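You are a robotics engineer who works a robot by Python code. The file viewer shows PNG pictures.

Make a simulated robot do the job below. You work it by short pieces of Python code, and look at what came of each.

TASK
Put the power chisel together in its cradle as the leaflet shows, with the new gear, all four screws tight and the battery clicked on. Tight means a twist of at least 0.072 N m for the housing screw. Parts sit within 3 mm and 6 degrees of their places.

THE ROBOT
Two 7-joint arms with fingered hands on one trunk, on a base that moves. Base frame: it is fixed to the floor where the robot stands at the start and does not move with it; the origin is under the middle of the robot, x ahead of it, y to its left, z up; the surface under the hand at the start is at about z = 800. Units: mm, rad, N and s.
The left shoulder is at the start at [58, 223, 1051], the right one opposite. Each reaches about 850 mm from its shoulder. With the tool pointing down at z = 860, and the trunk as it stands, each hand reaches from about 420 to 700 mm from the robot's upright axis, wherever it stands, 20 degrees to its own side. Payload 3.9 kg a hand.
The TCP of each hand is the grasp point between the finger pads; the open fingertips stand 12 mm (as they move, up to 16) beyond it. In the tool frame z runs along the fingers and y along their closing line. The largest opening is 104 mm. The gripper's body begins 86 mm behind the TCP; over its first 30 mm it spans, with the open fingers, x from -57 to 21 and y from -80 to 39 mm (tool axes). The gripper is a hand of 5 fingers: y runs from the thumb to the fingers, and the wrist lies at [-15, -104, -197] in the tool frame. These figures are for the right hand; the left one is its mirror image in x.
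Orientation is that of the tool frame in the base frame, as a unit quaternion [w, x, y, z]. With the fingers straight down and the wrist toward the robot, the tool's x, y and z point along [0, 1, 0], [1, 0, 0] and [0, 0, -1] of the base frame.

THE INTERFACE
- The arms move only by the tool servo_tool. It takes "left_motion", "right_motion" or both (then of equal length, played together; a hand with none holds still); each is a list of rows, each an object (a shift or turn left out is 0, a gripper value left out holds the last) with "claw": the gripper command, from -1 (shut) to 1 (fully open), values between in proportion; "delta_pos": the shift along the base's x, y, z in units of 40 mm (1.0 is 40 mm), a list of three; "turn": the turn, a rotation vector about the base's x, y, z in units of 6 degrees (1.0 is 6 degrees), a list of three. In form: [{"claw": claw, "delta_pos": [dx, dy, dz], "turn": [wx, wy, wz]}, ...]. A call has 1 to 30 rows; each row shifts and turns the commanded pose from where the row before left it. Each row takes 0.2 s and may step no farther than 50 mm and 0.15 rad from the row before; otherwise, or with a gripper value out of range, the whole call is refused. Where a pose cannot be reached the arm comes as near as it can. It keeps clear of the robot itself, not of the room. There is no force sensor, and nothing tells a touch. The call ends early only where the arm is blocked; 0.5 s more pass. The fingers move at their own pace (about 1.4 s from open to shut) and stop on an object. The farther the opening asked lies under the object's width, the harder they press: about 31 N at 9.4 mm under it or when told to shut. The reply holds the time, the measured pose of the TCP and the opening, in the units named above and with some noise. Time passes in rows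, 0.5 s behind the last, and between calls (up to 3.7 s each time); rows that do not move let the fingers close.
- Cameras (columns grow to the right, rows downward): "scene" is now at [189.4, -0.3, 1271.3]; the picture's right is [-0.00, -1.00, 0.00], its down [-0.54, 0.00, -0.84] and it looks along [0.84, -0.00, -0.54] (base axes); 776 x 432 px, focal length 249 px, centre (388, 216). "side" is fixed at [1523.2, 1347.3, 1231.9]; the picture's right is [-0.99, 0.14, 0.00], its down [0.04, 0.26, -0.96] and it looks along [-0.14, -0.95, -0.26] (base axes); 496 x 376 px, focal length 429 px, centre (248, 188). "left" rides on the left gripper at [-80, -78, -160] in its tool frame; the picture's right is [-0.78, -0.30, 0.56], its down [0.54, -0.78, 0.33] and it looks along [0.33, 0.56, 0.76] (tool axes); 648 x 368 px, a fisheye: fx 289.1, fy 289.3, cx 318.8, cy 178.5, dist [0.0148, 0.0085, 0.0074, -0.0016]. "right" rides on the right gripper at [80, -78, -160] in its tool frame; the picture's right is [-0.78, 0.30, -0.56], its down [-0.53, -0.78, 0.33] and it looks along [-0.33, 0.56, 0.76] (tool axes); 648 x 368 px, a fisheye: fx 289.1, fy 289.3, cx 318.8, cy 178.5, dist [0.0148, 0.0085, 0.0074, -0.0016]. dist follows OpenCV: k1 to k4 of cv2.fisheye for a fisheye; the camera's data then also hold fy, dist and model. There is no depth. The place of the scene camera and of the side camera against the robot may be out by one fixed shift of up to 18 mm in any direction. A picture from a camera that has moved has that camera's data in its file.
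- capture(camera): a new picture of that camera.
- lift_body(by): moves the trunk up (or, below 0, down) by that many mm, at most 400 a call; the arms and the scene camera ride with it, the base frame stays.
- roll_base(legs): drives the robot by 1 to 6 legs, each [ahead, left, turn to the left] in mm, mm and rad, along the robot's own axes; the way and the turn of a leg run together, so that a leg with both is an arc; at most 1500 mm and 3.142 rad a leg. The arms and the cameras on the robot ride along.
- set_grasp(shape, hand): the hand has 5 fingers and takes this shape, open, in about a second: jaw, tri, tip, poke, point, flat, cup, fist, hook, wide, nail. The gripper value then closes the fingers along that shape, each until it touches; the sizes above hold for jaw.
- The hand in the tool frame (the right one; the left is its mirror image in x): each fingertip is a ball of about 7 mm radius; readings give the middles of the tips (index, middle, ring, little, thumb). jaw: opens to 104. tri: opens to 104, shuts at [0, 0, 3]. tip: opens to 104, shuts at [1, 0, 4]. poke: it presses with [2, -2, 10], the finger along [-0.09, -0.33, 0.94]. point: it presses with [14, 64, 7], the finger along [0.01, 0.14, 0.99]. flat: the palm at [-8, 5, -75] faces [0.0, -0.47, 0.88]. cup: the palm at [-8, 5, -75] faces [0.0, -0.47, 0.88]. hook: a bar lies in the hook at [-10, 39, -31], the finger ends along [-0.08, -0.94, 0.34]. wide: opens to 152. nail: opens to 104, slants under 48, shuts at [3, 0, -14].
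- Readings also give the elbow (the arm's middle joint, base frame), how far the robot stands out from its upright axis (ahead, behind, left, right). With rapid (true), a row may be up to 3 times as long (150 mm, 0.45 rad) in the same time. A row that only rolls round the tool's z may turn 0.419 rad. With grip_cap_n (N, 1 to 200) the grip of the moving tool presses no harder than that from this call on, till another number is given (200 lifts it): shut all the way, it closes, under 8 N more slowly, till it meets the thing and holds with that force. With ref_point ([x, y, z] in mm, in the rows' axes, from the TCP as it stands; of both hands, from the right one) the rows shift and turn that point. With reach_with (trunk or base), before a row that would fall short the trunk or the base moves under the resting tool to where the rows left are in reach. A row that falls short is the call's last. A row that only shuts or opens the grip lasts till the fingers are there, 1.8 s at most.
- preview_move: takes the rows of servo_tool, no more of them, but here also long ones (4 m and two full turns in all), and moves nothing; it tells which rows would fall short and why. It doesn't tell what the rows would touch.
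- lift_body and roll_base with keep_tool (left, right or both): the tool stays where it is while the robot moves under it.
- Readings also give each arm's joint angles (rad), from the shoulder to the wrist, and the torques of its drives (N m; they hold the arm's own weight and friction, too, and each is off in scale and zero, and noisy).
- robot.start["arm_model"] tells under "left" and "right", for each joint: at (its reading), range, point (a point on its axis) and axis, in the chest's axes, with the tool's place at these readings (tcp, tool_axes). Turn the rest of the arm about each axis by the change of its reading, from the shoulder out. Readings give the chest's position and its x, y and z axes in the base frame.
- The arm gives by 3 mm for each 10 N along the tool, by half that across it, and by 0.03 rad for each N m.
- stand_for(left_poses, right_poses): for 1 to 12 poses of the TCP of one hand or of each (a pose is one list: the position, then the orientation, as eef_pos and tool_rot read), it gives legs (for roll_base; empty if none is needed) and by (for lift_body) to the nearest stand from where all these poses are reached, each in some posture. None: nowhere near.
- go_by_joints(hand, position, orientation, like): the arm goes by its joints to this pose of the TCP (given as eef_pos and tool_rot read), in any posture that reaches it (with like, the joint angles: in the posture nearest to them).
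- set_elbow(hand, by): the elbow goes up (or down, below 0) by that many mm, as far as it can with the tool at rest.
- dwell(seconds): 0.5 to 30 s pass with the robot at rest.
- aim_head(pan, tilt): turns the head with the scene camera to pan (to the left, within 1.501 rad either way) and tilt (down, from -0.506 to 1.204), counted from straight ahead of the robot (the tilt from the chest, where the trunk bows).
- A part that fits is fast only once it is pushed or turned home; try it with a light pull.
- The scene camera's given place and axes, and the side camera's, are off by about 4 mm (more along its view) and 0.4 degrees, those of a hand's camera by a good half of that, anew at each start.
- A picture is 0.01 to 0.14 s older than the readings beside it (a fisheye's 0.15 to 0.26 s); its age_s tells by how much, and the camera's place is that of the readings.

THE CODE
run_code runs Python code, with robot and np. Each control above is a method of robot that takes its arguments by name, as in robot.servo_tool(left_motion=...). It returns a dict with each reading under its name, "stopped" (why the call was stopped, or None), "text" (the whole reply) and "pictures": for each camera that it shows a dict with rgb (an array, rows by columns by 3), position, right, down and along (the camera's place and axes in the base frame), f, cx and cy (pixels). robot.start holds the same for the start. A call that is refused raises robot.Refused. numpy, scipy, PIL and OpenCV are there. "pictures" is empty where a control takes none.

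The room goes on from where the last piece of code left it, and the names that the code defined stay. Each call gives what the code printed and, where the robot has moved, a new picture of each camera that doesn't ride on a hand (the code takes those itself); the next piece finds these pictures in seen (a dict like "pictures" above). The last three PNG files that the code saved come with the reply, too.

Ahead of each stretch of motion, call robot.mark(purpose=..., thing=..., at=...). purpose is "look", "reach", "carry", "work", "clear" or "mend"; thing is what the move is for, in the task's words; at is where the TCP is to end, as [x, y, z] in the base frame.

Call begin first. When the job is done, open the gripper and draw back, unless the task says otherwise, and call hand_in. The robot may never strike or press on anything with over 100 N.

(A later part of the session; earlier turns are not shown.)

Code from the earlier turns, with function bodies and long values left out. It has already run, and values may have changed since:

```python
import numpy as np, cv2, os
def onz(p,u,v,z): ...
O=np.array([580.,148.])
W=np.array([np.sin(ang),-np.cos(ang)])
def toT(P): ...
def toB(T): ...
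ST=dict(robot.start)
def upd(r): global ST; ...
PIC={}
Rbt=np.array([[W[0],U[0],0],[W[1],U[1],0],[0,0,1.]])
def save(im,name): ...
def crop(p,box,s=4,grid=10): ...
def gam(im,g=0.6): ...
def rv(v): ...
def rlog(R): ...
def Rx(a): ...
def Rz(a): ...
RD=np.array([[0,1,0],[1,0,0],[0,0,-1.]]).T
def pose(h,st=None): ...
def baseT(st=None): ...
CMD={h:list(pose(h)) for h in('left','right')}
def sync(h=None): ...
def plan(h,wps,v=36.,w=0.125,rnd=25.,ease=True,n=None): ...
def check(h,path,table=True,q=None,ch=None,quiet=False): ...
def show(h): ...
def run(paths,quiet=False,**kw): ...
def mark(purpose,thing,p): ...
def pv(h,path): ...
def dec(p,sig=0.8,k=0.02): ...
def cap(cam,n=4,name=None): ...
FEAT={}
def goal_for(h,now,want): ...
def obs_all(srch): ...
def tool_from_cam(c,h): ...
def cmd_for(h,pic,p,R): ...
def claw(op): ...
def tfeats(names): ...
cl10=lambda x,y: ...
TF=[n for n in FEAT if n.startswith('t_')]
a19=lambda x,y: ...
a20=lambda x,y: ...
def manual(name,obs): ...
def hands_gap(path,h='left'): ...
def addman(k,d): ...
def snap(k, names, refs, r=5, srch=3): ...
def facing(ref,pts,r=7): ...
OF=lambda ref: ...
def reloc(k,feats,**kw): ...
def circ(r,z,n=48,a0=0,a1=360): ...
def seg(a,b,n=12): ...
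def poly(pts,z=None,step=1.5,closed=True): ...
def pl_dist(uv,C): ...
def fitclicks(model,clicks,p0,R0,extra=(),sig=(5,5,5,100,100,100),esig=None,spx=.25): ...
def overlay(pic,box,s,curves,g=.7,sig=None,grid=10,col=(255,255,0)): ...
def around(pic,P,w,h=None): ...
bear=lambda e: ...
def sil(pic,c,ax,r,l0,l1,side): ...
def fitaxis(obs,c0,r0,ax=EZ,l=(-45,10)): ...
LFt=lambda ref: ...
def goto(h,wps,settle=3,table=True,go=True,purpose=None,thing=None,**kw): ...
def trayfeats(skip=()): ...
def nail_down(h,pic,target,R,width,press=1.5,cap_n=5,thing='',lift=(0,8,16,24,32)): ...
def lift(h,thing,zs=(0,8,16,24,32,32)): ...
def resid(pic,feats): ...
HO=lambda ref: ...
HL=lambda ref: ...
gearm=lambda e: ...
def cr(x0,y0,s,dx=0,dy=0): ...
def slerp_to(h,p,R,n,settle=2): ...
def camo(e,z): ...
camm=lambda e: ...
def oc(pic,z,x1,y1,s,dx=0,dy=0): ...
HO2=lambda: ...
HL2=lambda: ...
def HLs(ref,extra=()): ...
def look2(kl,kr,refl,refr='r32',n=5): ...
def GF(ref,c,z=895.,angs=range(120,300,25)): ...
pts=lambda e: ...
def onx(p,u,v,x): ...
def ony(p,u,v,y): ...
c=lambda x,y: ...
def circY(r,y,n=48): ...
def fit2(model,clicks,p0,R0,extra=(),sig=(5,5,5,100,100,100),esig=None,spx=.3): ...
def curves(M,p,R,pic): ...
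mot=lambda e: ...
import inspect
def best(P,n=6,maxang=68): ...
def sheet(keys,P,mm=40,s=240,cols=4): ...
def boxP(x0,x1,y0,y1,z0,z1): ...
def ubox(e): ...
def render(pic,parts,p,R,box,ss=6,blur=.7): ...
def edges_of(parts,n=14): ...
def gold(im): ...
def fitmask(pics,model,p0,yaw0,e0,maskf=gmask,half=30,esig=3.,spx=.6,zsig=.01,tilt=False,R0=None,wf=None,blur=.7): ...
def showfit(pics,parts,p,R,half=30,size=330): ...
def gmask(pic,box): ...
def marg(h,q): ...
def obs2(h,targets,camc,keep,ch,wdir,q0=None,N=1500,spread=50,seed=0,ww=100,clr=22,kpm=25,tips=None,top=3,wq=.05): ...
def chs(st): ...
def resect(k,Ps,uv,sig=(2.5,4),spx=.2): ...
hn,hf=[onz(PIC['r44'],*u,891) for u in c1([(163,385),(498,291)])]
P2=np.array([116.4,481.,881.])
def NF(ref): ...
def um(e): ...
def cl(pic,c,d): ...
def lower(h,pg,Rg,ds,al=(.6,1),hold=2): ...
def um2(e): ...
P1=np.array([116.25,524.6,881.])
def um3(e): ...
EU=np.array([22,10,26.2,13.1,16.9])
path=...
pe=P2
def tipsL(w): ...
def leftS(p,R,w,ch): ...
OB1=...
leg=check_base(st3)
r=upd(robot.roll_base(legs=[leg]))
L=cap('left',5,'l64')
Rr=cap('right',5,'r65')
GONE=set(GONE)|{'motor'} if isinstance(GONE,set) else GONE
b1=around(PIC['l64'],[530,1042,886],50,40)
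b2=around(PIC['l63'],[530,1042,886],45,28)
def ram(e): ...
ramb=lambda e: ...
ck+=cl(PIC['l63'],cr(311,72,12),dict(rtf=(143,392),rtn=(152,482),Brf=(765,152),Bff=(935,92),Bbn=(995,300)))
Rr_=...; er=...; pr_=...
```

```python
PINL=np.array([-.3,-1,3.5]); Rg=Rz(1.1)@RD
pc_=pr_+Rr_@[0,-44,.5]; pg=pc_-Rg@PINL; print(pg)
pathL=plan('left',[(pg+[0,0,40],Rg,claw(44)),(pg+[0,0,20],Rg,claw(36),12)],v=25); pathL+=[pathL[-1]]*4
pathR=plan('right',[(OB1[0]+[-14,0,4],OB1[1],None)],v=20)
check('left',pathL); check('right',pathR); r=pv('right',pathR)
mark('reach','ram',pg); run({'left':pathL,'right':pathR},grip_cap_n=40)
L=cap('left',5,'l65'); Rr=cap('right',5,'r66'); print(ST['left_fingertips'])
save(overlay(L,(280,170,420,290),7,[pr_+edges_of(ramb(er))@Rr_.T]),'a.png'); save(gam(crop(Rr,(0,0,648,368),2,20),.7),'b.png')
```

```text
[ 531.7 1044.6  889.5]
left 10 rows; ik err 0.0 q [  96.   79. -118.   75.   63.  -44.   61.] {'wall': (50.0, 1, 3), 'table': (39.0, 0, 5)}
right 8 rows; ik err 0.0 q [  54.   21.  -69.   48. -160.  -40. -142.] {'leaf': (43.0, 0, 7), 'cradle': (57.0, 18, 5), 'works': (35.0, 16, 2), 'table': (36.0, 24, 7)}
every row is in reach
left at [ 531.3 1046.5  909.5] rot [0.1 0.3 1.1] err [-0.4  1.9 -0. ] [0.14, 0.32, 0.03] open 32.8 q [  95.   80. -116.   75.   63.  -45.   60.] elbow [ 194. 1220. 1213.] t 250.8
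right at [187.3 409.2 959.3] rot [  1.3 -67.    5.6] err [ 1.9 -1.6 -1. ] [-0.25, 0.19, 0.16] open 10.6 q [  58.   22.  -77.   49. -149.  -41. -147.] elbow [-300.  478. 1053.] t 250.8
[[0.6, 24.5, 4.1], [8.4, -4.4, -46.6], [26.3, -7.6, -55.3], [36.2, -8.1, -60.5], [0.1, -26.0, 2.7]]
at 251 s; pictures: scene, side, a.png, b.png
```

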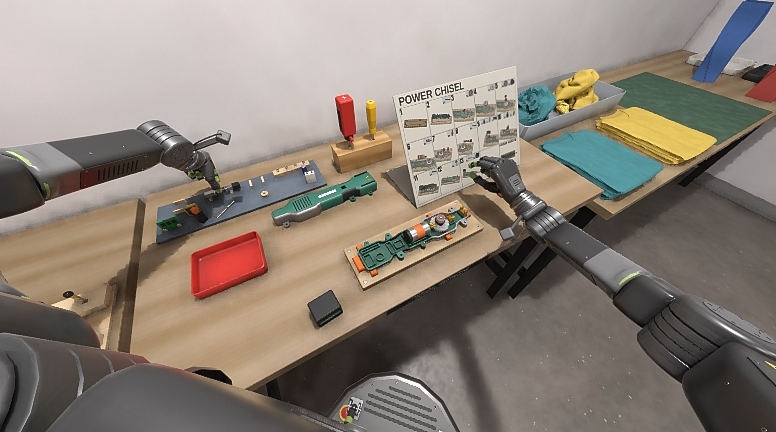

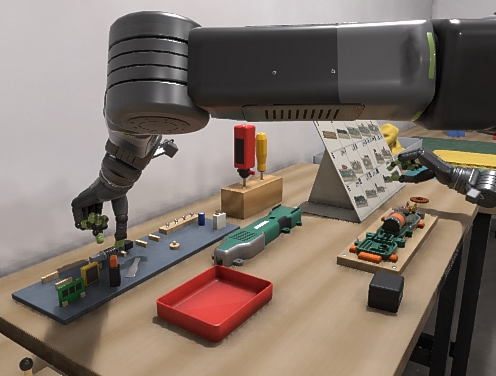

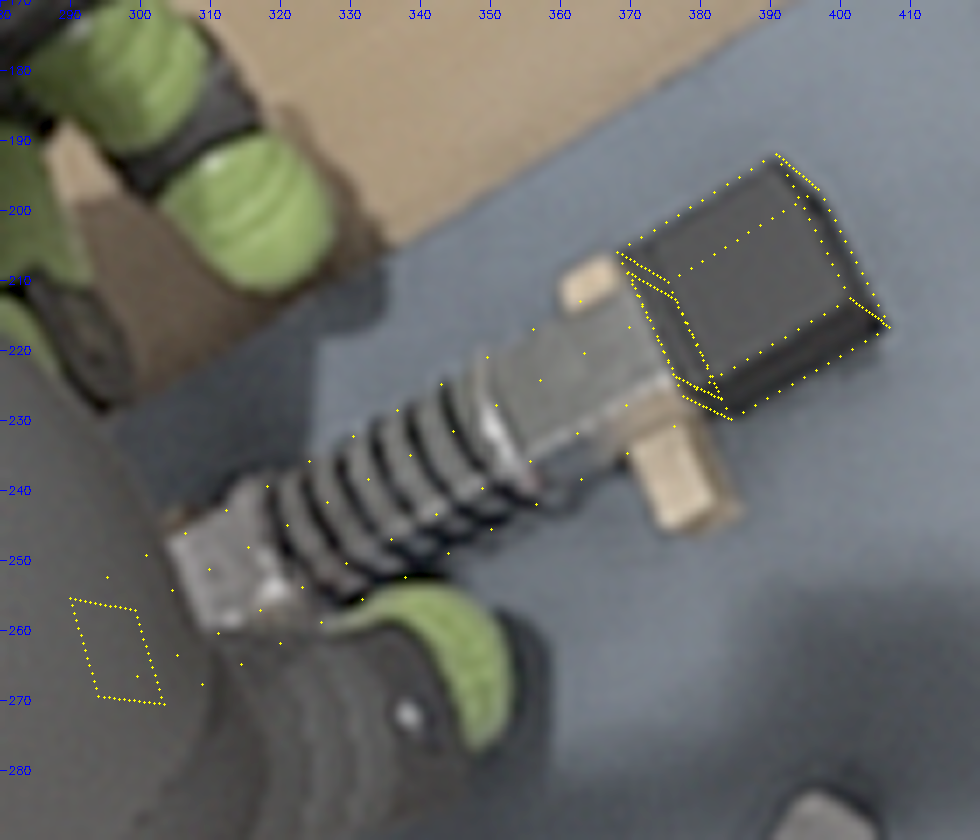

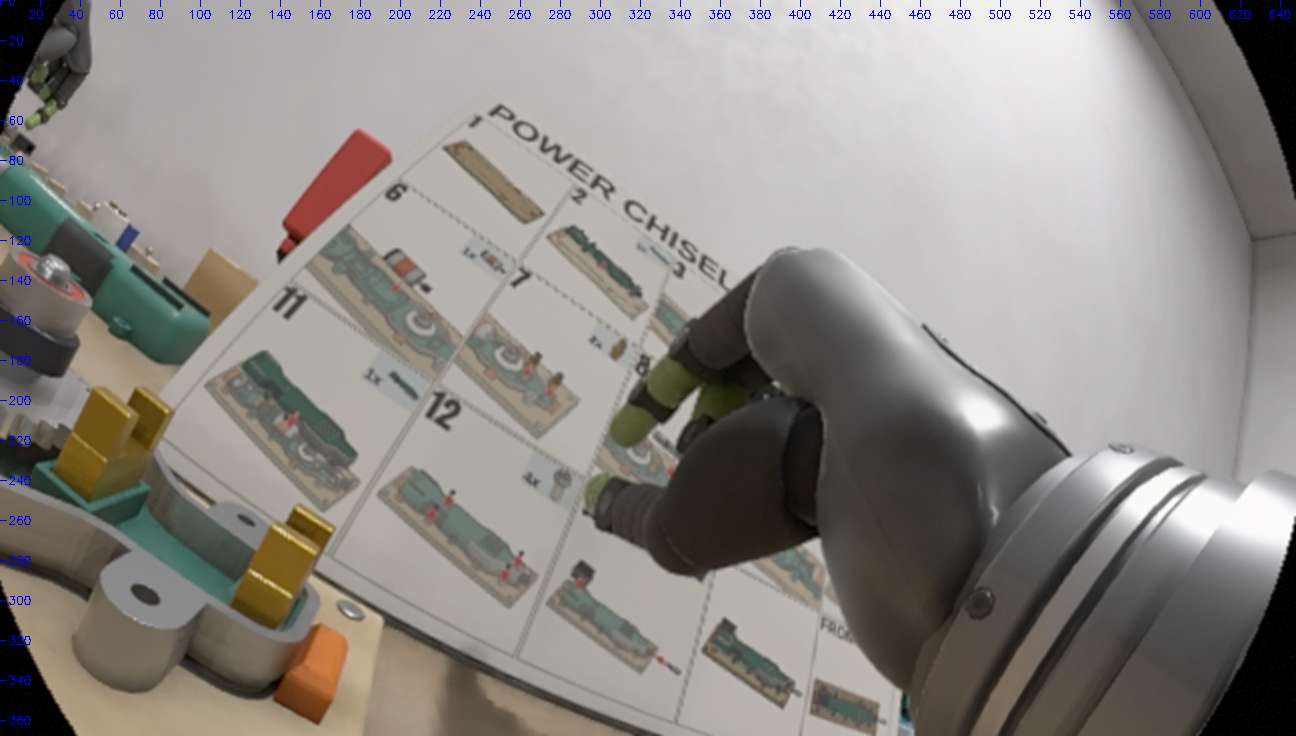

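```python
pg,Rg_=cmd_for('left',L,pc_+[0,-.2,0]-Rg@PINL,Rg); print(pg)
mark('reach','ram',pg)
def descend(h,pg,Rg,cs,cap_n,ab=((.7,.8),(1,.45),(1,.15),(1,0)),hold=3):
    p0=CMD[h][0].copy()
    run({h:[(np.r_[p0[:2]+(pg[:2]-p0[:2])*a,pg[2]+(p0[2]-pg[2])*b],Rg,claw(c)) for (a,b),c in zip(ab,cs)]},grip_cap_n=cap_n,quiet=True)
    run({h:[(pg,Rg,-1)]*hold}); print(ST[h+'_fingertips'])
descend('left',pg,Rg_,(35,33,30,28),12)
G1=cap('left',5,'l66')
save(overlay(G1,(280,165,420,285),7,[pr_+edges_of(ramb(er))@Rr_.T]),'a.png')
```

```text
[ 530.7 1043.7  890.5]
left at [ 531.  1044.8  891.3] rot [-0.2 -0.2  1.3] err [0.3 1.2 0.8] [0.01, 0.24, 0.3] open 6.2 q [  93.   79. -117.   75.   61.  -42.   63.] elbow [ 197. 1218. 1210.] t 253.9
[[-2.2, 8.6, 3.5], [9.9, -2.6, -55.7], [25.2, -6.5, -64.4], [35.6, -7.3, -68.7], [-0.1, -11.8, 2.5]]
at 254 s; pictures: scene, side, a.png
```

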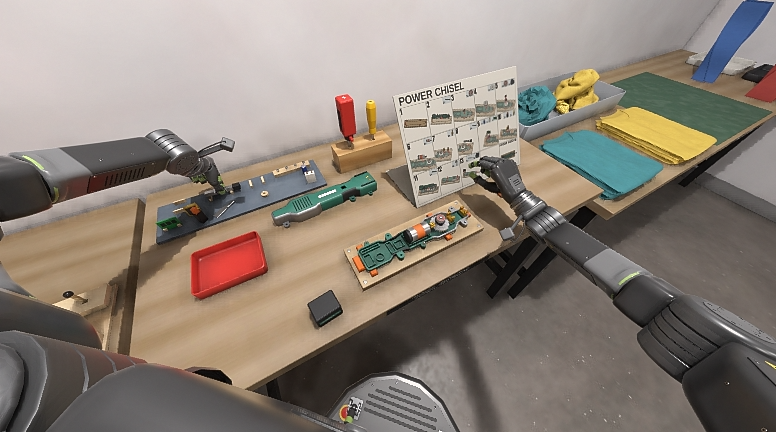

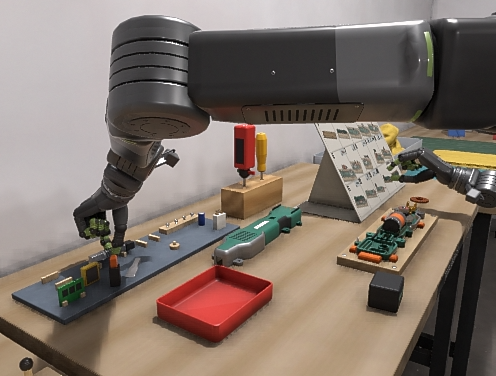

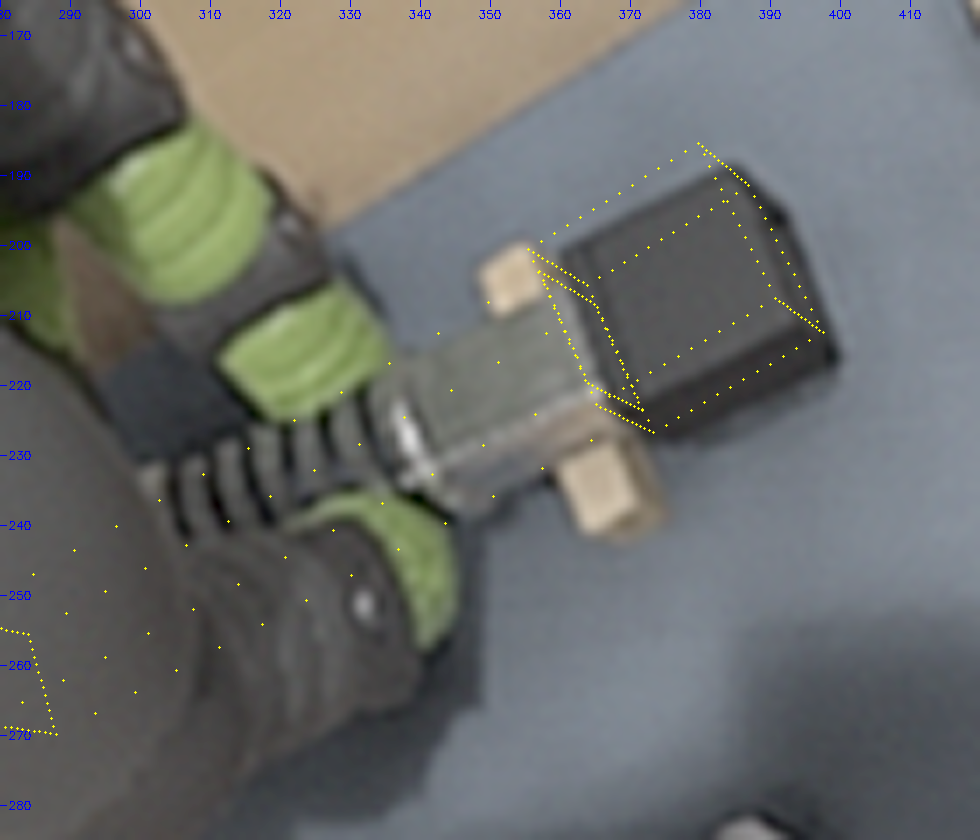

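```python
p,R=CMD['left']; Rh=Rz(4)@RD; ph=np.array([116.3,498.4,921.5])+[1.,-1,0]
path=goto('left',[(p+[0,0,35],R,None,14),([380,860,975],Rh,None),([130,640,970],Rh,None),(ph+[0,2,22],Rh,None,28),(ph,Rh,None,9)],settle=5,go=False); print(hands_gap(path)); r=pv('left',path)
```

```text
left 33 rows; ik err 0.0 q [  87.   -6. -105.   60.   61.  -93.  119.] {'cradle': (18.0, 0, 27), 'lid': (49.0, 16, 6), 'works': (-8.0, 0, 27), 'table': (24.0, 0, 0)}
48
Traceback (most recent call last):
  File "code173", line 2, in <module>
    path=goto('left',[(p+[0,0,35],R,None,14),([380,860,975],Rh,None),([130,640,970],Rh,None),(ph+[0,2,22],Rh,None,28),(ph,Rh,None,9)],settle=5,go=False); print(hands_gap(path)); r=pv('left',path)
                                                                                                                                                                                    ~~^^^^^^^^^^^^^
  File "code14", line 58, in pv
    r=robot.preview_move(**{h+'_motion':rows_of(h,path)}); print(r['text'].split('\n')[0]); return r
Refused: the rows must be a list of 1 to 30 entries
at 254 s; pictures: none, as the robot has not moved
```

```python
r=pv('left',path[:29])
mark('carry','ram',ph); run({'left':path[:30]})
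L=cap('left',5,'l67'); Rr=cap('right',5,'r67'); print(ST['left_fingertips'])
save(gam(crop(dec(L,1.),(270,165,420,305),7,10),.7),'a.png'); save(gam(crop(dec(Rr,.8),(0,110,220,370),4,20),.7),'b.png')
```

```text
every row is in reach
left at [119.5 498.7 921.2] rot [0.2 0.2 3.7] err [ 2.2  1.3 -0.3] [0.19, 0.17, -0.31] open 6.9 q [ 83.  -4. -98.  61.  54. -97. 117.] elbow [ 106.  789. 1173.] t 260.8
[[-3.5, 8.2, 4.1], [8.9, -2.1, -59.4], [25.3, -4.4, -65.5], [37.0, -4.7, -71.6], [-2.6, -11.9, 2.2]]
at 261 s; pictures: scene, side, a.png, b.png
```

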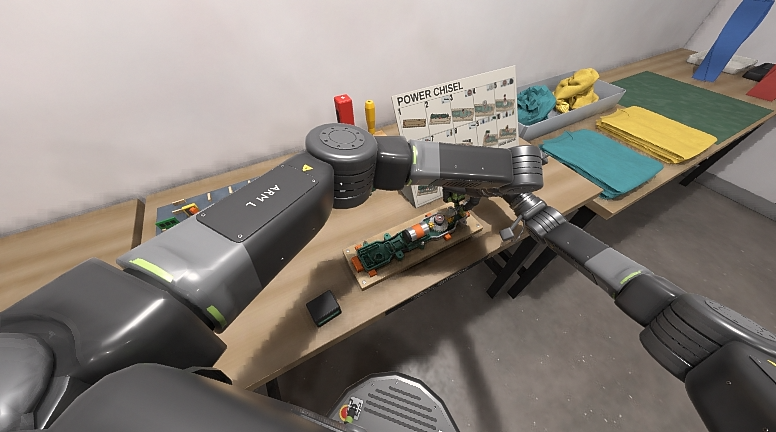

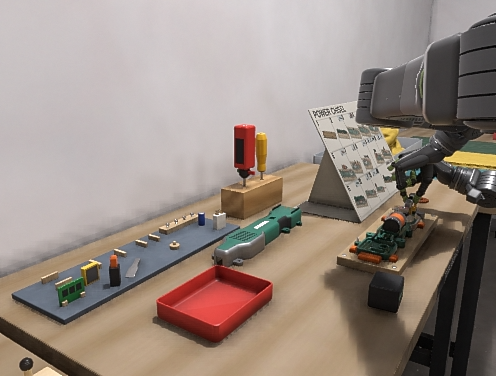

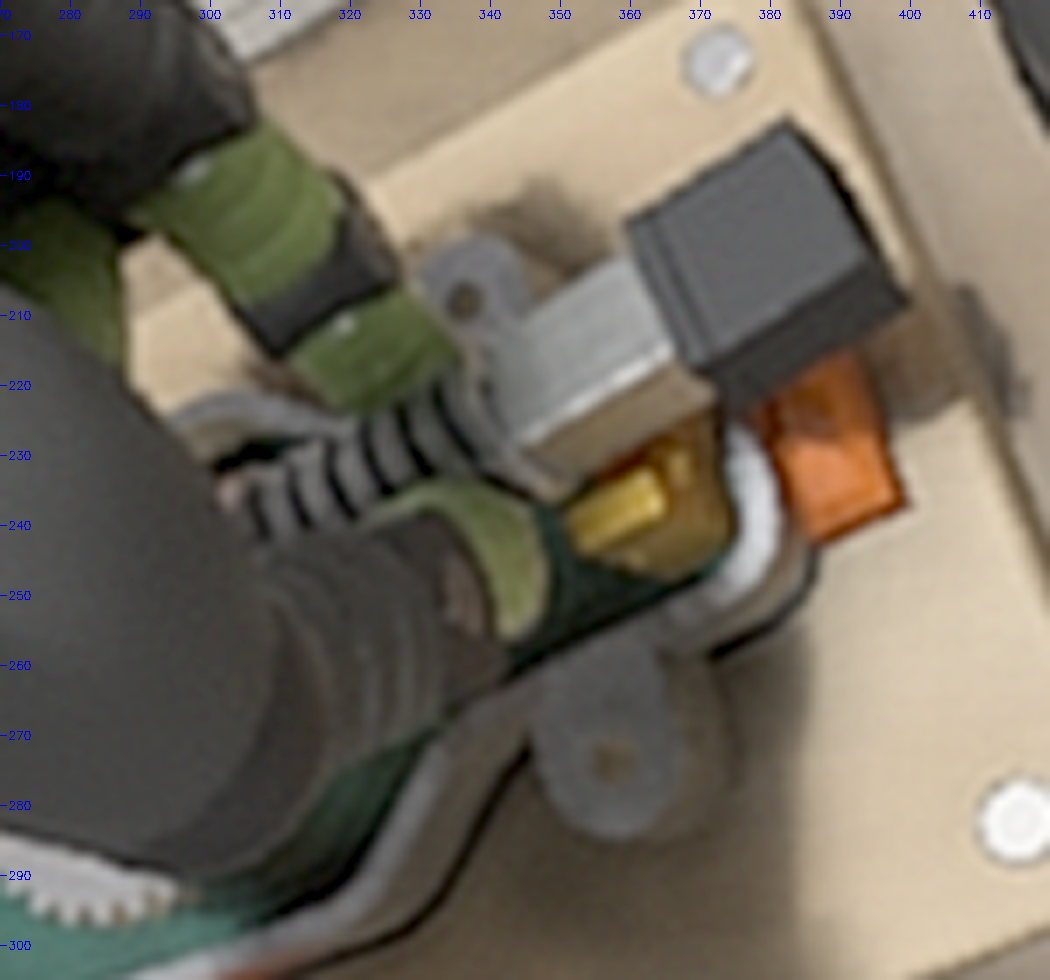

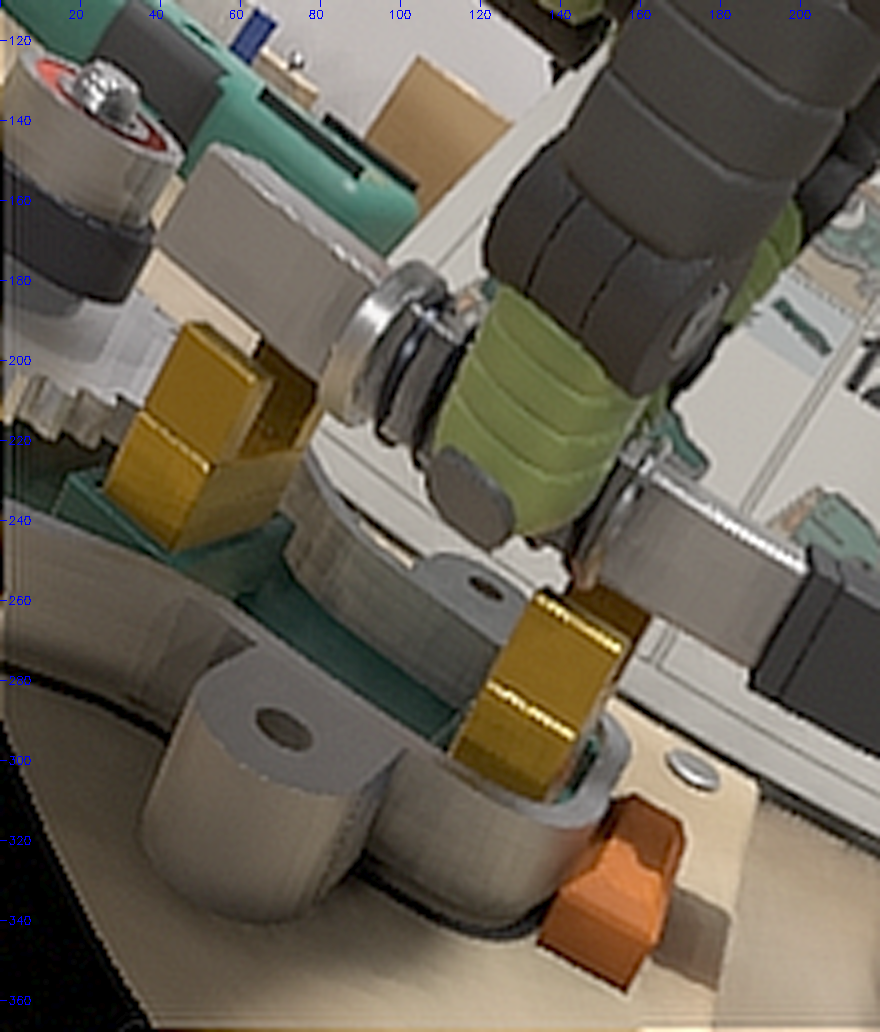

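```python
save(gam(crop(dec(Rr,.8),(5,120,135,260),8,10),.7),'a.png'); save(gam(crop(dec(Rr,.8),(110,195,250,325),8,10),.7),'b.png')
print([onz(PIC['r44'],237,227.5,877.5),onz(PIC['l46'],556,178.3,877.5)],[onz(L,*u,877.5) for u in cr(270,165,7)([(718,62),(1018,822)])],[onz(L,*u,891) for u in cr(270,165,7)([(615,762),(465,300)])])
```

```text
[array([166.2, 462.2, 877.5]), array([164.5, 461.7, 877.5])] [array([163.5, 463. , 877.5]), array([ 70. , 462.9, 877.5])] [array([ 89.6, 496.8, 891. ]), array([145.2, 497.3, 891. ])]
at 261 s; pictures: a.png, b.png
```

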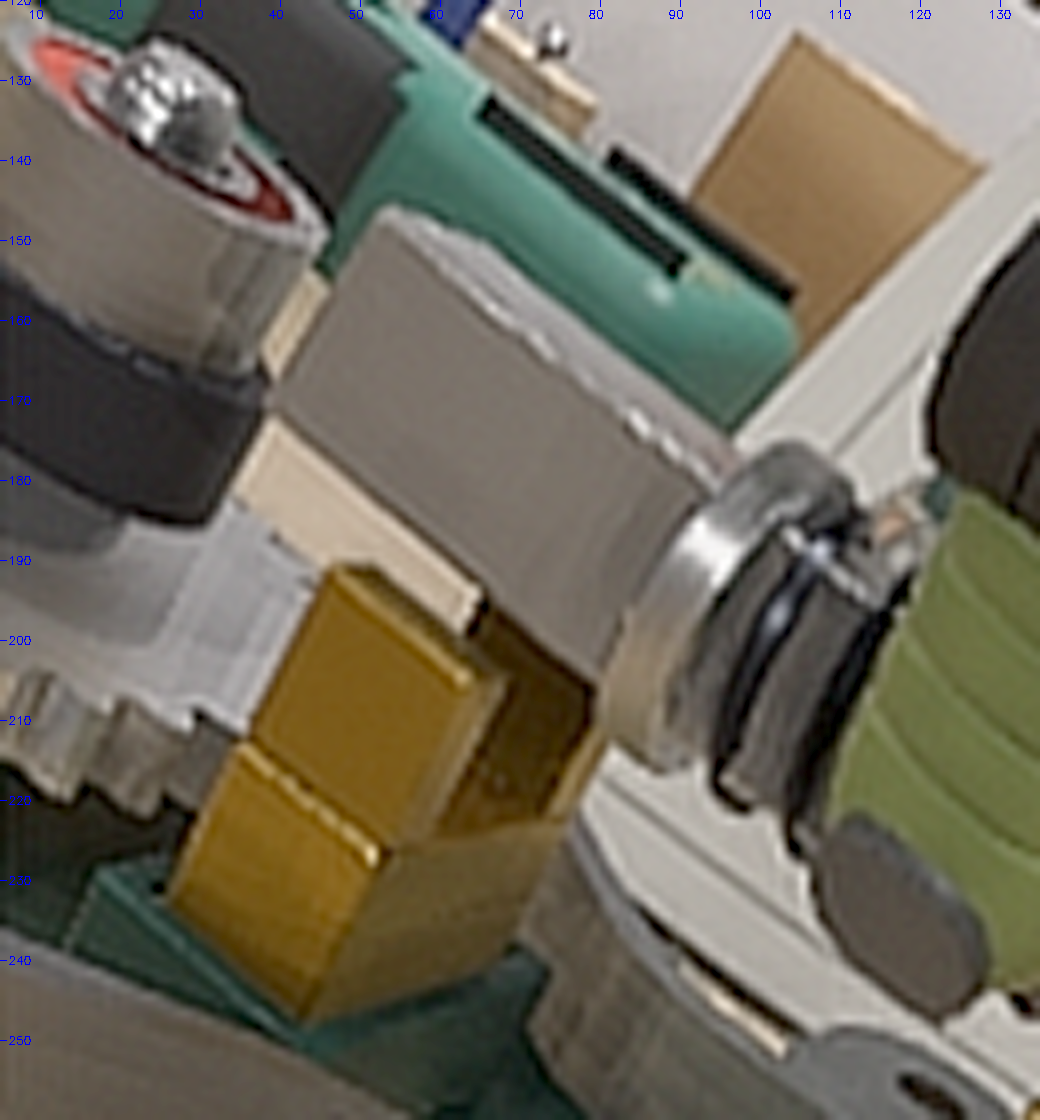

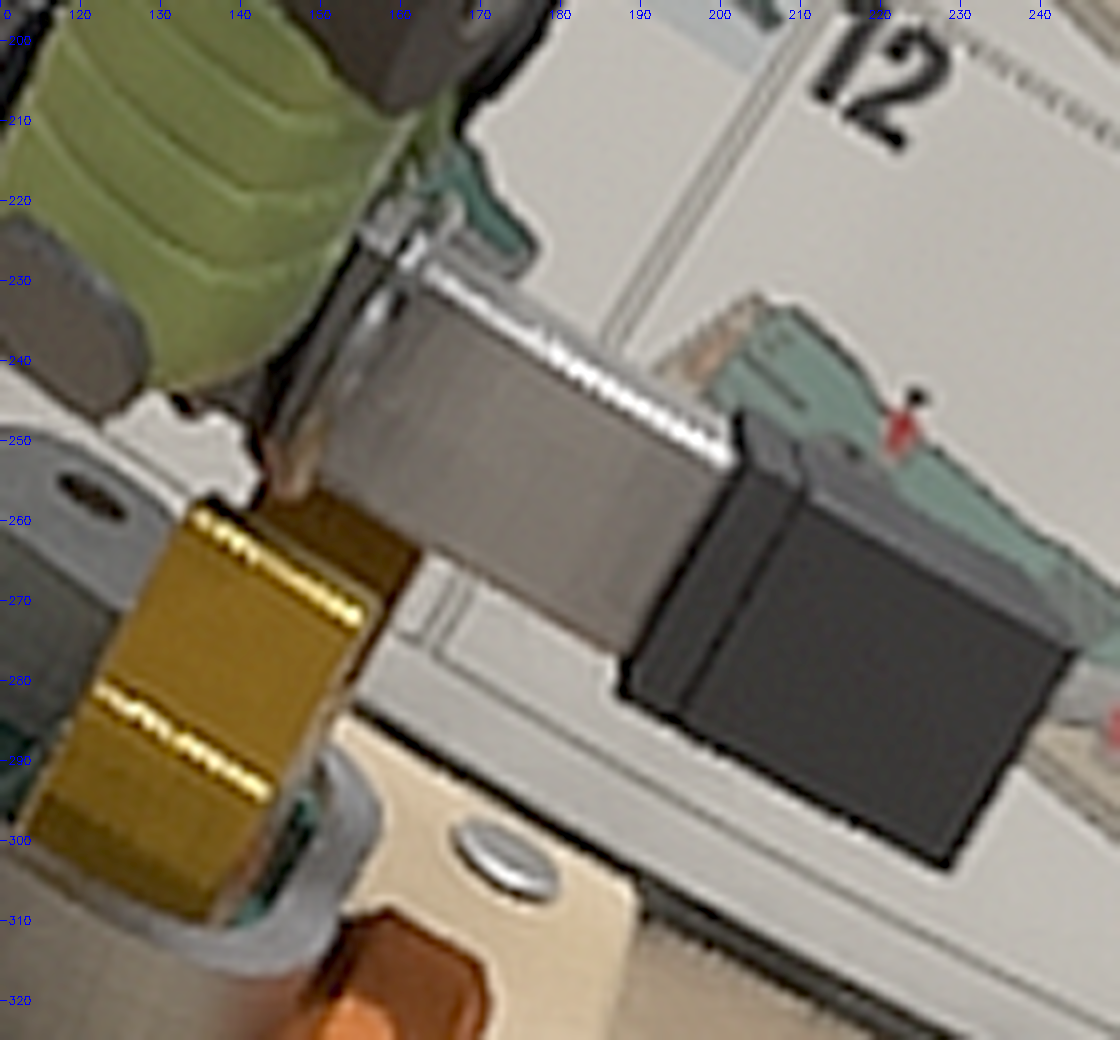

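```python
cA=cr(5,120,8); cB=cr(110,195,8); c4=cr(0,110,4); cL=cr(270,165,7); U=um(EU)
mid=lambda sx,sy:np.array([sx*11,sy*5,16.9])
resect('r67',[hn,hf,P1+U['onr'],P1+U['onf'],P1+U['inf'],P1+mid(-1,1),P1+mid(-1,-1),P2+U['onr'],P2+U['onf'],P2+mid(-1,1),P2+mid(-1,-1)],c4([(284,728),(486,587)])+cA([(332,563),(475,688),(512,672),(240,742),(383,862)])+cB([(197,503),(367,618),(95,680),(272,795)]),sig=(2.5,5),spx=.5)
resect('l67',[hn,hf,P2+U['onr'],P2+U['onf'],P2+U['inf'],P2+U['inr']],cL([(615,762),(465,300),(575,553),(667,508),(645,470),(562,517)]),sig=(1.5,3),spx=.3)
ck=cl(Rr,cA,dict(rtn=(382,205),rbn=(270,408)))+[(Rr,'ebn',cA([(400,525),(500,603),(590,675)])+cB([(430,552),(530,605),(618,655)])),(Rr,'etn',cA([(500,312),(640,425),(705,478)])+cB([(440,288),(560,352),(720,455)]))]
ck+=cl(Rr,cB,dict(Brn=(745,465),Bcn=(615,690),Bfn=(1080,652),Bbn=(950,875)))
ck+=cl(L,cL,dict(Brf=(622,225),Bff=(787,117),Bfn=(872,250),Brn=(700,368),Bbn=(912,300)))+[(L,'etn',cL([(530,437),(600,393),(665,352)])),(L,'etf',cL([(530,315),(580,283),(620,258)])),(L,'ebn',cL([(575,478),(650,437),(700,408)]))]
pq,Rq,eq=fit2(ram,ck,np.array([116.3,543,917.]),np.eye(3),[12,73.7,92.2,16.5,13],sig=(5,5,10,100,50,100),esig=[.3,.5,.5,.5,1],spx=.5)
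print('at bushings',pq+Rq@[0,-18.3,-6],pq+Rq@[0,-61.9,-6])
save(overlay(Rr,(0,110,260,340),4.5,[pq+edges_of(ramb(eq),20)@Rq.T,P1+edges_of(ubox(EU),8),P2+edges_of(ubox(EU),8)]),'a.png')
```

```text
resect [-3.4  0.9 -0.3 -0.9 -1.2  0.7] [[1.5, -0.6], [1.0, 0.0], [-0.9, 0.2], [-1.0, 0.1], [-0.1, 1.7], [0.1, -1.5], [-0.0, -1.0], [-1.7, 1.1], [-0.1, 1.9], [0.1, -0.6], [0.7, -0.1]]
resect [-1.2 -0.8 -0.2  0.7 -0.8 -1.1] [[-0.5, -0.2], [-0.6, -0.2], [0.3, 0.3], [-0.2, 0.6], [0.9, 0.1], [0.2, -0.5]]
fit [113.01, 538.59, 915.67] turn [-0.1  4.2  4.6] extra [11.28, 73.62, 92.48, 15.97, 12.97] sd [0.53, 0.28, 0.19] [0.1 1.2 0.4] rms [0.65, 0.68, 0.34, 0.56, 0.39, 0.26, 0.23, 0.38, 0.45, 0.27, 1.3, 2.05, 0.17, 0.36, 0.13, 0.55]
at bushings [114.  520.3 909.7] [117.6 476.9 909.6]
at 261 s; pictures: a.png
```

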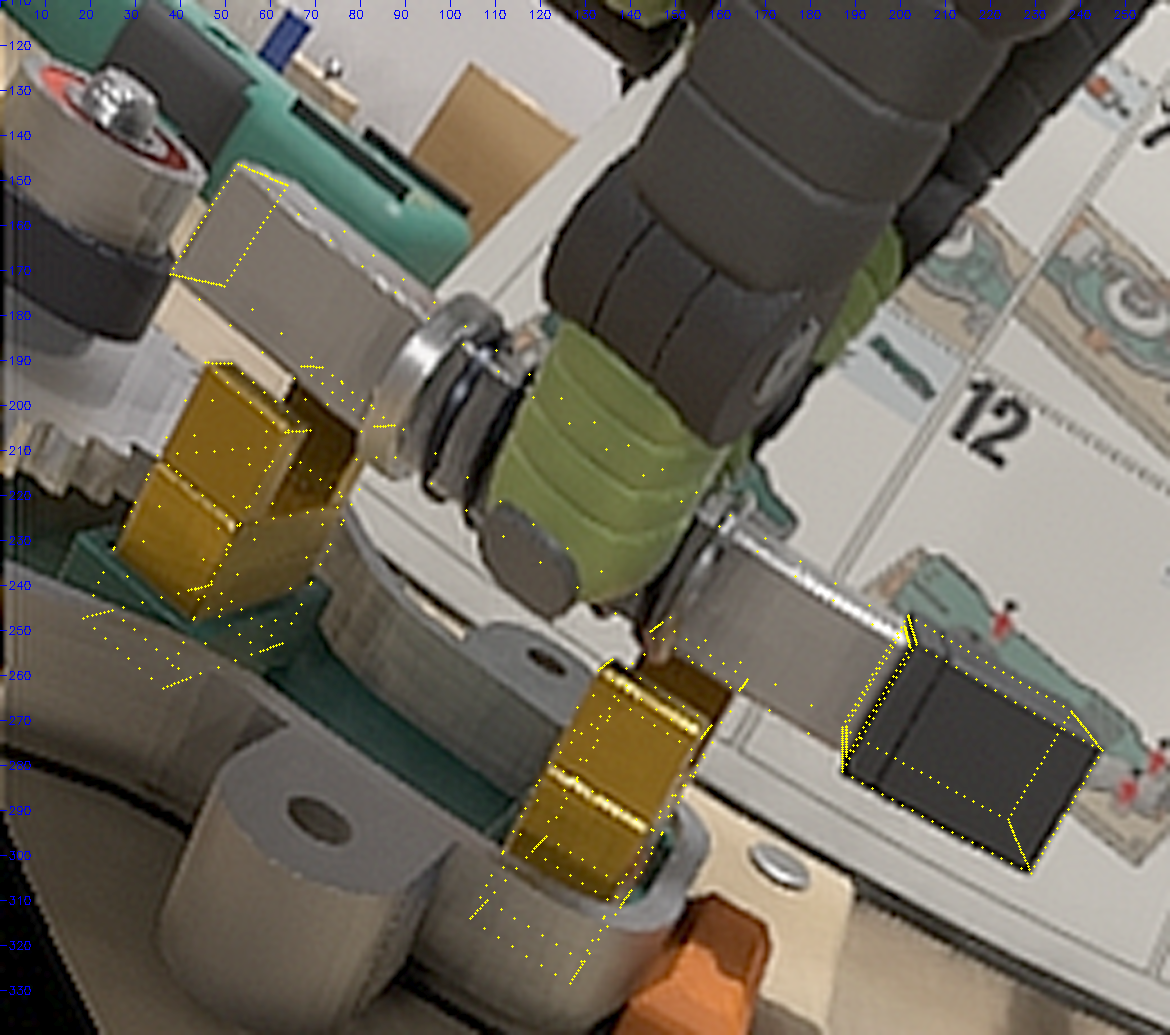

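```python
pg,Rg=goal_for('left',(pq+Rq@[0,-44,0],rv(np.radians([0,2,4.6]))),(np.array([116.3,542.7-44,914.7]),np.eye(3))); print(pg,np.degrees(rlog(Rg@RD.T)))
mark('carry','ram',pg-[0,0,10.8]); run({'left':slerp_to('left',pg,Rg,4,3)}); print(ST['left_fingertips'])
L=cap('left',5,'l68'); Rr=cap('right',5,'r68')
def FS(ref,Ps,r=6): return facing(ref,[np.array(P,float) for P in Ps],r)
RP=[hn,hf,P1+mid(-1,1),P1+mid(-1,-1),P2+mid(-1,1),P2+mid(-1,-1),[110,558,916],[104,466,880],[165,462,877.5],[102,530,888]]
LP=[hn,hf,[163,462,877.5],[69,462,877.5],P2+U['onf'],[106,463,888],[92,545,895],[85,525,891]]
reloc('r68',FS('r67',RP,4),srch=(3,1.5),sig=(2.5,5),spx=.1); reloc('l68',FS('l67',LP,6),srch=(4,2),sig=(2.5,4),spx=.1)
pe=np.array([116.3,542.7,914.7])
save(overlay(Rr,(0,120,260,330),5,[pe+edges_of(ramb(eq),20)]),'a.png'); save(overlay(L,(300,175,410,265),10,[pe+edges_of(ramb(eq),20)]),'b.png')
```

```text
[117.1 501.3 920.6] [-0.1 -2.  -0.6]
Traceback (most recent call last):
  File "code177", line 2, in <module>
    mark('carry','ram',pg-[0,0,10.8]); run({'left':slerp_to('left',pg,Rg,4,3)}); print(ST['left_fingertips'])
    ~~~~^^^^^^^^^^^^^^^^^^^^^^^^^^^^^
  File "code14", line 56, in mark
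    def mark(purpose,thing,p): robot.mark(purpose=purpose,thing=thing,at=[float(x) for x in toB(np.array(p,float))])
                                                                                            ~~~^^^^^^^^^^^^^^^^^^^
  File "code4", line 11, in toB
    xy=O+T[...,0:1]*W+T[...,1:2]*U
                      ~~~~~~~~~~^~
TypeError: unsupported operand type(s) for *: 'float' and 'dict'
at 261 s; pictures: none, as the robot has not moved
```

```python
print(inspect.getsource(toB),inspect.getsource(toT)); print(O,W,Rbt)
UM=um(EU); U=Rbt[:2,1].copy(); print(U,toT(toB(np.array([116.,500,900]))),pose('left')[0],baseT())
```

```text
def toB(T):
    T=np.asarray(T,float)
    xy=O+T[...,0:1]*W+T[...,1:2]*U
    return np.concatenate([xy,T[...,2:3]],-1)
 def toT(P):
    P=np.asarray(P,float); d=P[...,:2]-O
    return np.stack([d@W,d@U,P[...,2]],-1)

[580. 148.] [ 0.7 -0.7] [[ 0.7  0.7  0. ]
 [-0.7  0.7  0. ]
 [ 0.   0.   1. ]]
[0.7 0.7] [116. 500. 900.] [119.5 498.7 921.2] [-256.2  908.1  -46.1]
at 261 s; pictures: none, as the robot has not moved
```

```python
mark('carry','ram',pg-[0,0,10.8]); run({'left':slerp_to('left',pg,Rg,4,3)}); print(ST['left_fingertips'])
L=cap('left',5,'l68'); Rr=cap('right',5,'r68')
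def FS(ref,Ps,r=6): return facing(ref,[np.array(P,float) for P in Ps],r)
RP=[hn,hf,P1+mid(-1,1),P1+mid(-1,-1),P2+mid(-1,1),P2+mid(-1,-1),[110,558,916],[104,466,880],[165,462,877.5],[102,530,888]]
LP=[hn,hf,[163,462,877.5],[69,462,877.5],P2+UM['onf'],[106,463,888],[92,545,895],[85,525,891]]
reloc('r68',FS('r67',RP,4),srch=(3,1.5),sig=(2.5,5),spx=.1); reloc('l68',FS('l67',LP,6),srch=(4,2),sig=(2.5,4),spx=.1)
pe=np.array([116.3,542.7,914.7])
save(overlay(Rr,(0,120,260,330),5,[pe+edges_of(ramb(eq),20)]),'a.png'); save(overlay(L,(300,175,410,265),10,[pe+edges_of(ramb(eq),20)]),'b.png')
```

```text
left at [119.  503.4 921.8] rot [ 0.1 -1.7 -0.6] err [2.  2.1 1.2] [0.2, 0.31, -0.01] open 6.9 q [ 82.  -2. -96.  67.  49. -98. 115.] elbow [ 116.  801. 1164.] t 262.3
[[-3.5, 8.2, 4.1], [8.9, -2.1, -59.4], [25.3, -4.4, -65.5], [37.0, -4.7, -71.6], [-2.6, -11.9, 2.2]]
localize 10 of 10 med 0.05 max 0.33 shift [-3.2  1.  -0.2] mrad [-0.8 -0.6  1.4]
localize 6 of 8 med 0.34 max 1.03 shift [-1.4  0.6 -1.3] mrad [ 3.2 -1.2 -0.3]
at 262 s; pictures: scene, side, a.png, b.png
```

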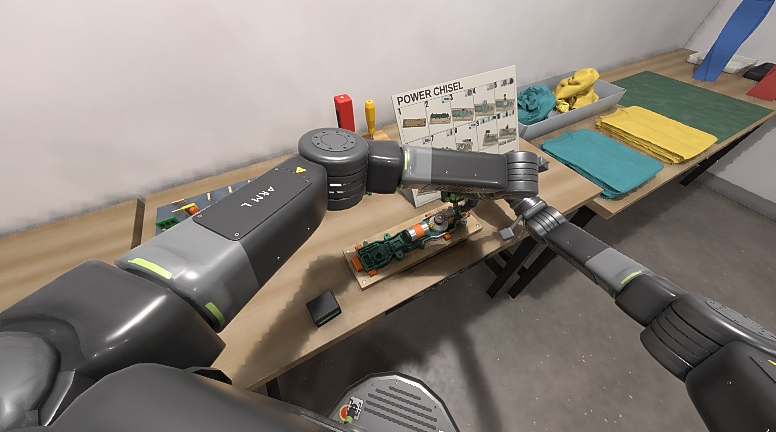

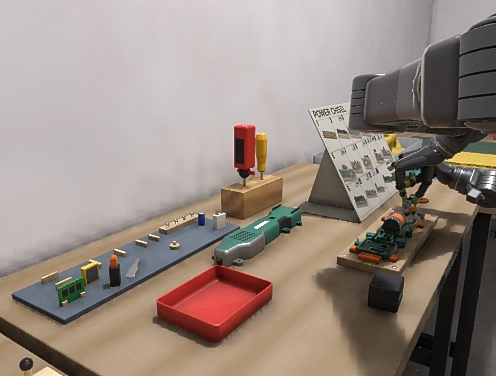

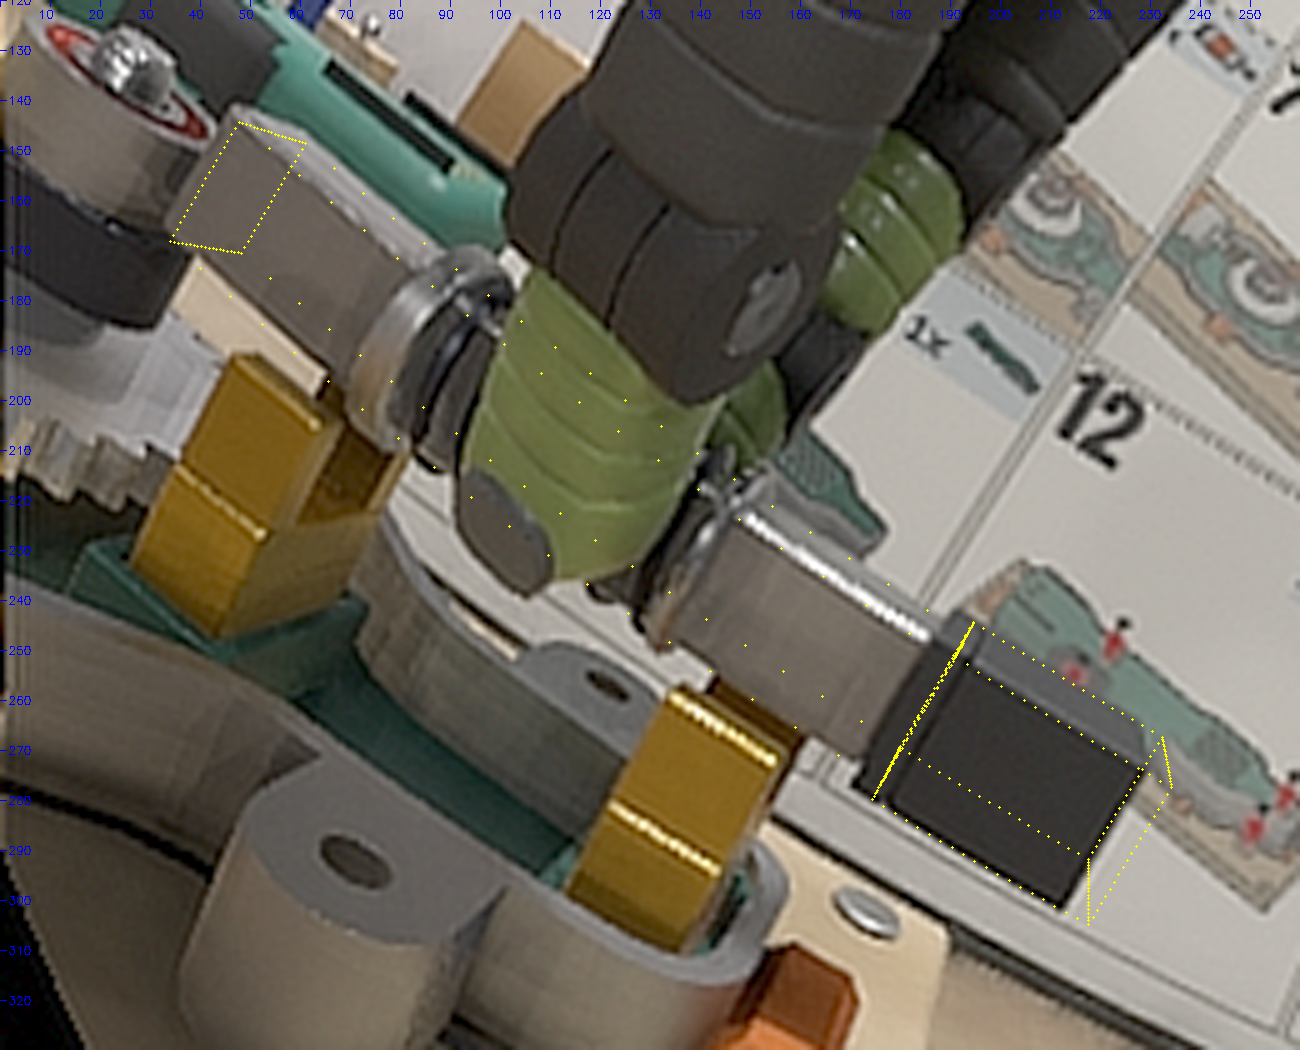

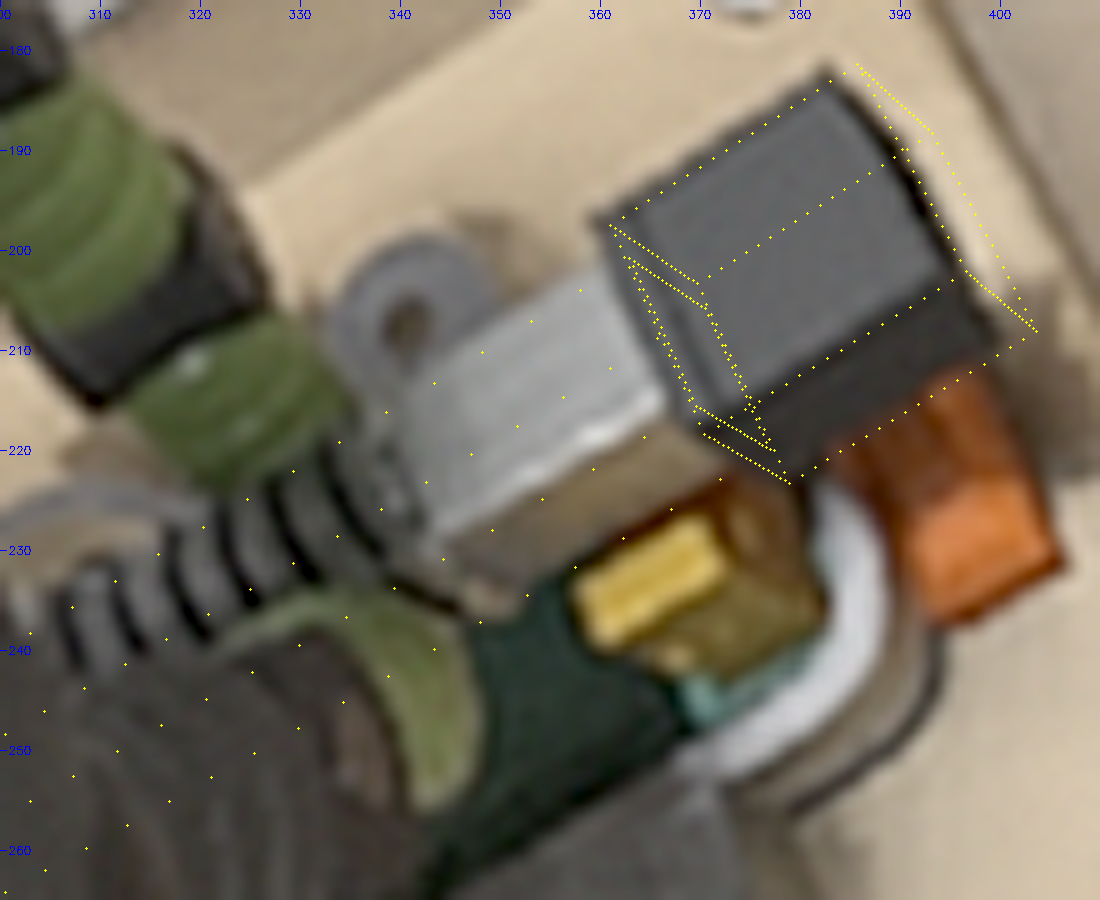

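```python
cA=cr(0,120,5); cL=cr(300,175,10)
ck=cl(Rr,cA,dict(rtn=(232,105),rbn=(160,232),Brn=(948,655),Bcn=(853,790),Bfn=(1145,770),Bbn=(1062,912)))+[(Rr,'ebn',cA([(250,312),(340,388),(720,678),(850,755)])),(Rr,'etn',cA([(320,185),(410,265),(760,525),(900,622)]))]
ck+=cl(L,cL,dict(Brf=(588,215),Bff=(828,65),Bfn=(948,262),Brn=(705,425),Bbn=(1003,337)))+[(L,'etn',cL([(440,530),(540,465),(650,397)])),(L,'etf',cL([(470,342),(540,298),(590,268)])),(L,'ebn',cL([(530,572),(620,520),(700,472)]))]
pq,Rq,eq=fit2(ram,ck,np.array([116.3,543,915.]),np.eye(3),[11.8,73.7,92.2,16.2,13],sig=(5,5,10,100,30,100),esig=[.3,.5,.5,.5,1],spx=.5)
print('at bushings',pq+Rq@[0,-18.3,-6],pq+Rq@[0,-61.9,-6])
print('prong in L',[onz(L,*u,907.2).round(2).tolist() for u in cL([(610,648),(735,570),(700,510),(572,582)])])
print('collar',ony if False else [onx(Rr,*u,110.3).round(1).tolist() for u in cA([(345,392),(665,640)])])
```

```text
fit [116.96, 544.51, 914.75] turn [0.4 1.6 0.7] extra [11.46, 74.33, 92.22, 16.43, 13.02] sd [0.56, 0.32, 0.23] [0.2 1.2 0.5] rms [0.62, 0.51, 0.85, 1.14, 0.47, 0.31, 0.63, 0.51, 0.14, 0.65, 1.39, 1.47, 0.35, 0.98, 0.48, 0.39]
at bushings [117.  526.3 908.6] [117.5 482.7 908.3]
prong in L [[105.13, 485.15, 907.2], [105.44, 475.11, 907.2], [110.41, 475.66, 907.2], [110.68, 485.87, 907.2]]
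collar [[110.3, 521.4, 909.4], [110.3, 488.8, 909.2]]
at 262 s; pictures: none, as the robot has not moved
```

```python
p0,R0=CMD['left']; pg=p0+[-.85,-2.3,0]; Rg=Rx(-.4)@Rz(-.6)@R0
run({'left':slerp_to('left',pg,Rg,2,1)+[(pg-[0,0,d],Rg,-1) for d in(.8,2,3.3,4.5,4.5,4.5)]}); print(ST['left_fingertips'])
L=cap('left',5,'l69'); Rr=cap('right',5,'r69')
reloc('r69',FS('r68',RP,4),srch=(3,1.5),sig=(2.5,5),spx=.1); reloc('l69',FS('l68',LP,6),srch=(4,2),sig=(2.5,4),spx=.1)
pe=np.array([116.3,542.2,910.2])
save(overlay(Rr,(0,120,260,330),5,[pe+edges_of(ramb(eq),20)]),'a.png'); save(overlay(L,(300,175,410,265),10,[pe+edges_of(ramb(eq),20)]),'b.png')
```

```text
left at [115.9 500.  919.5] rot [-0.3 -2.3 -1. ] err [-0.3  1.   3.4] [0.22, -0.27, 0.22] open 6.4 q [ 82.  -3. -96.  66.  48. -98. 115.] elbow [ 112.  797. 1159.] t 264.2
[[-3.5, 8.2, 4.1], [8.9, -2.1, -59.4], [25.3, -4.4, -65.5], [37.0, -4.7, -71.6], [-3.0, -11.9, 3.4]]
localize 10 of 10 med 0.1 max 0.73 shift [-3.2  0.9  0. ] mrad [-1.1  0.5  1.9]
localize 8 of 8 med 0.33 max 0.91 shift [-0.3 -0.5 -0.9] mrad [ 4.2  0.9 -0.1]
at 264 s; pictures: scene, side, a.png, b.png
```

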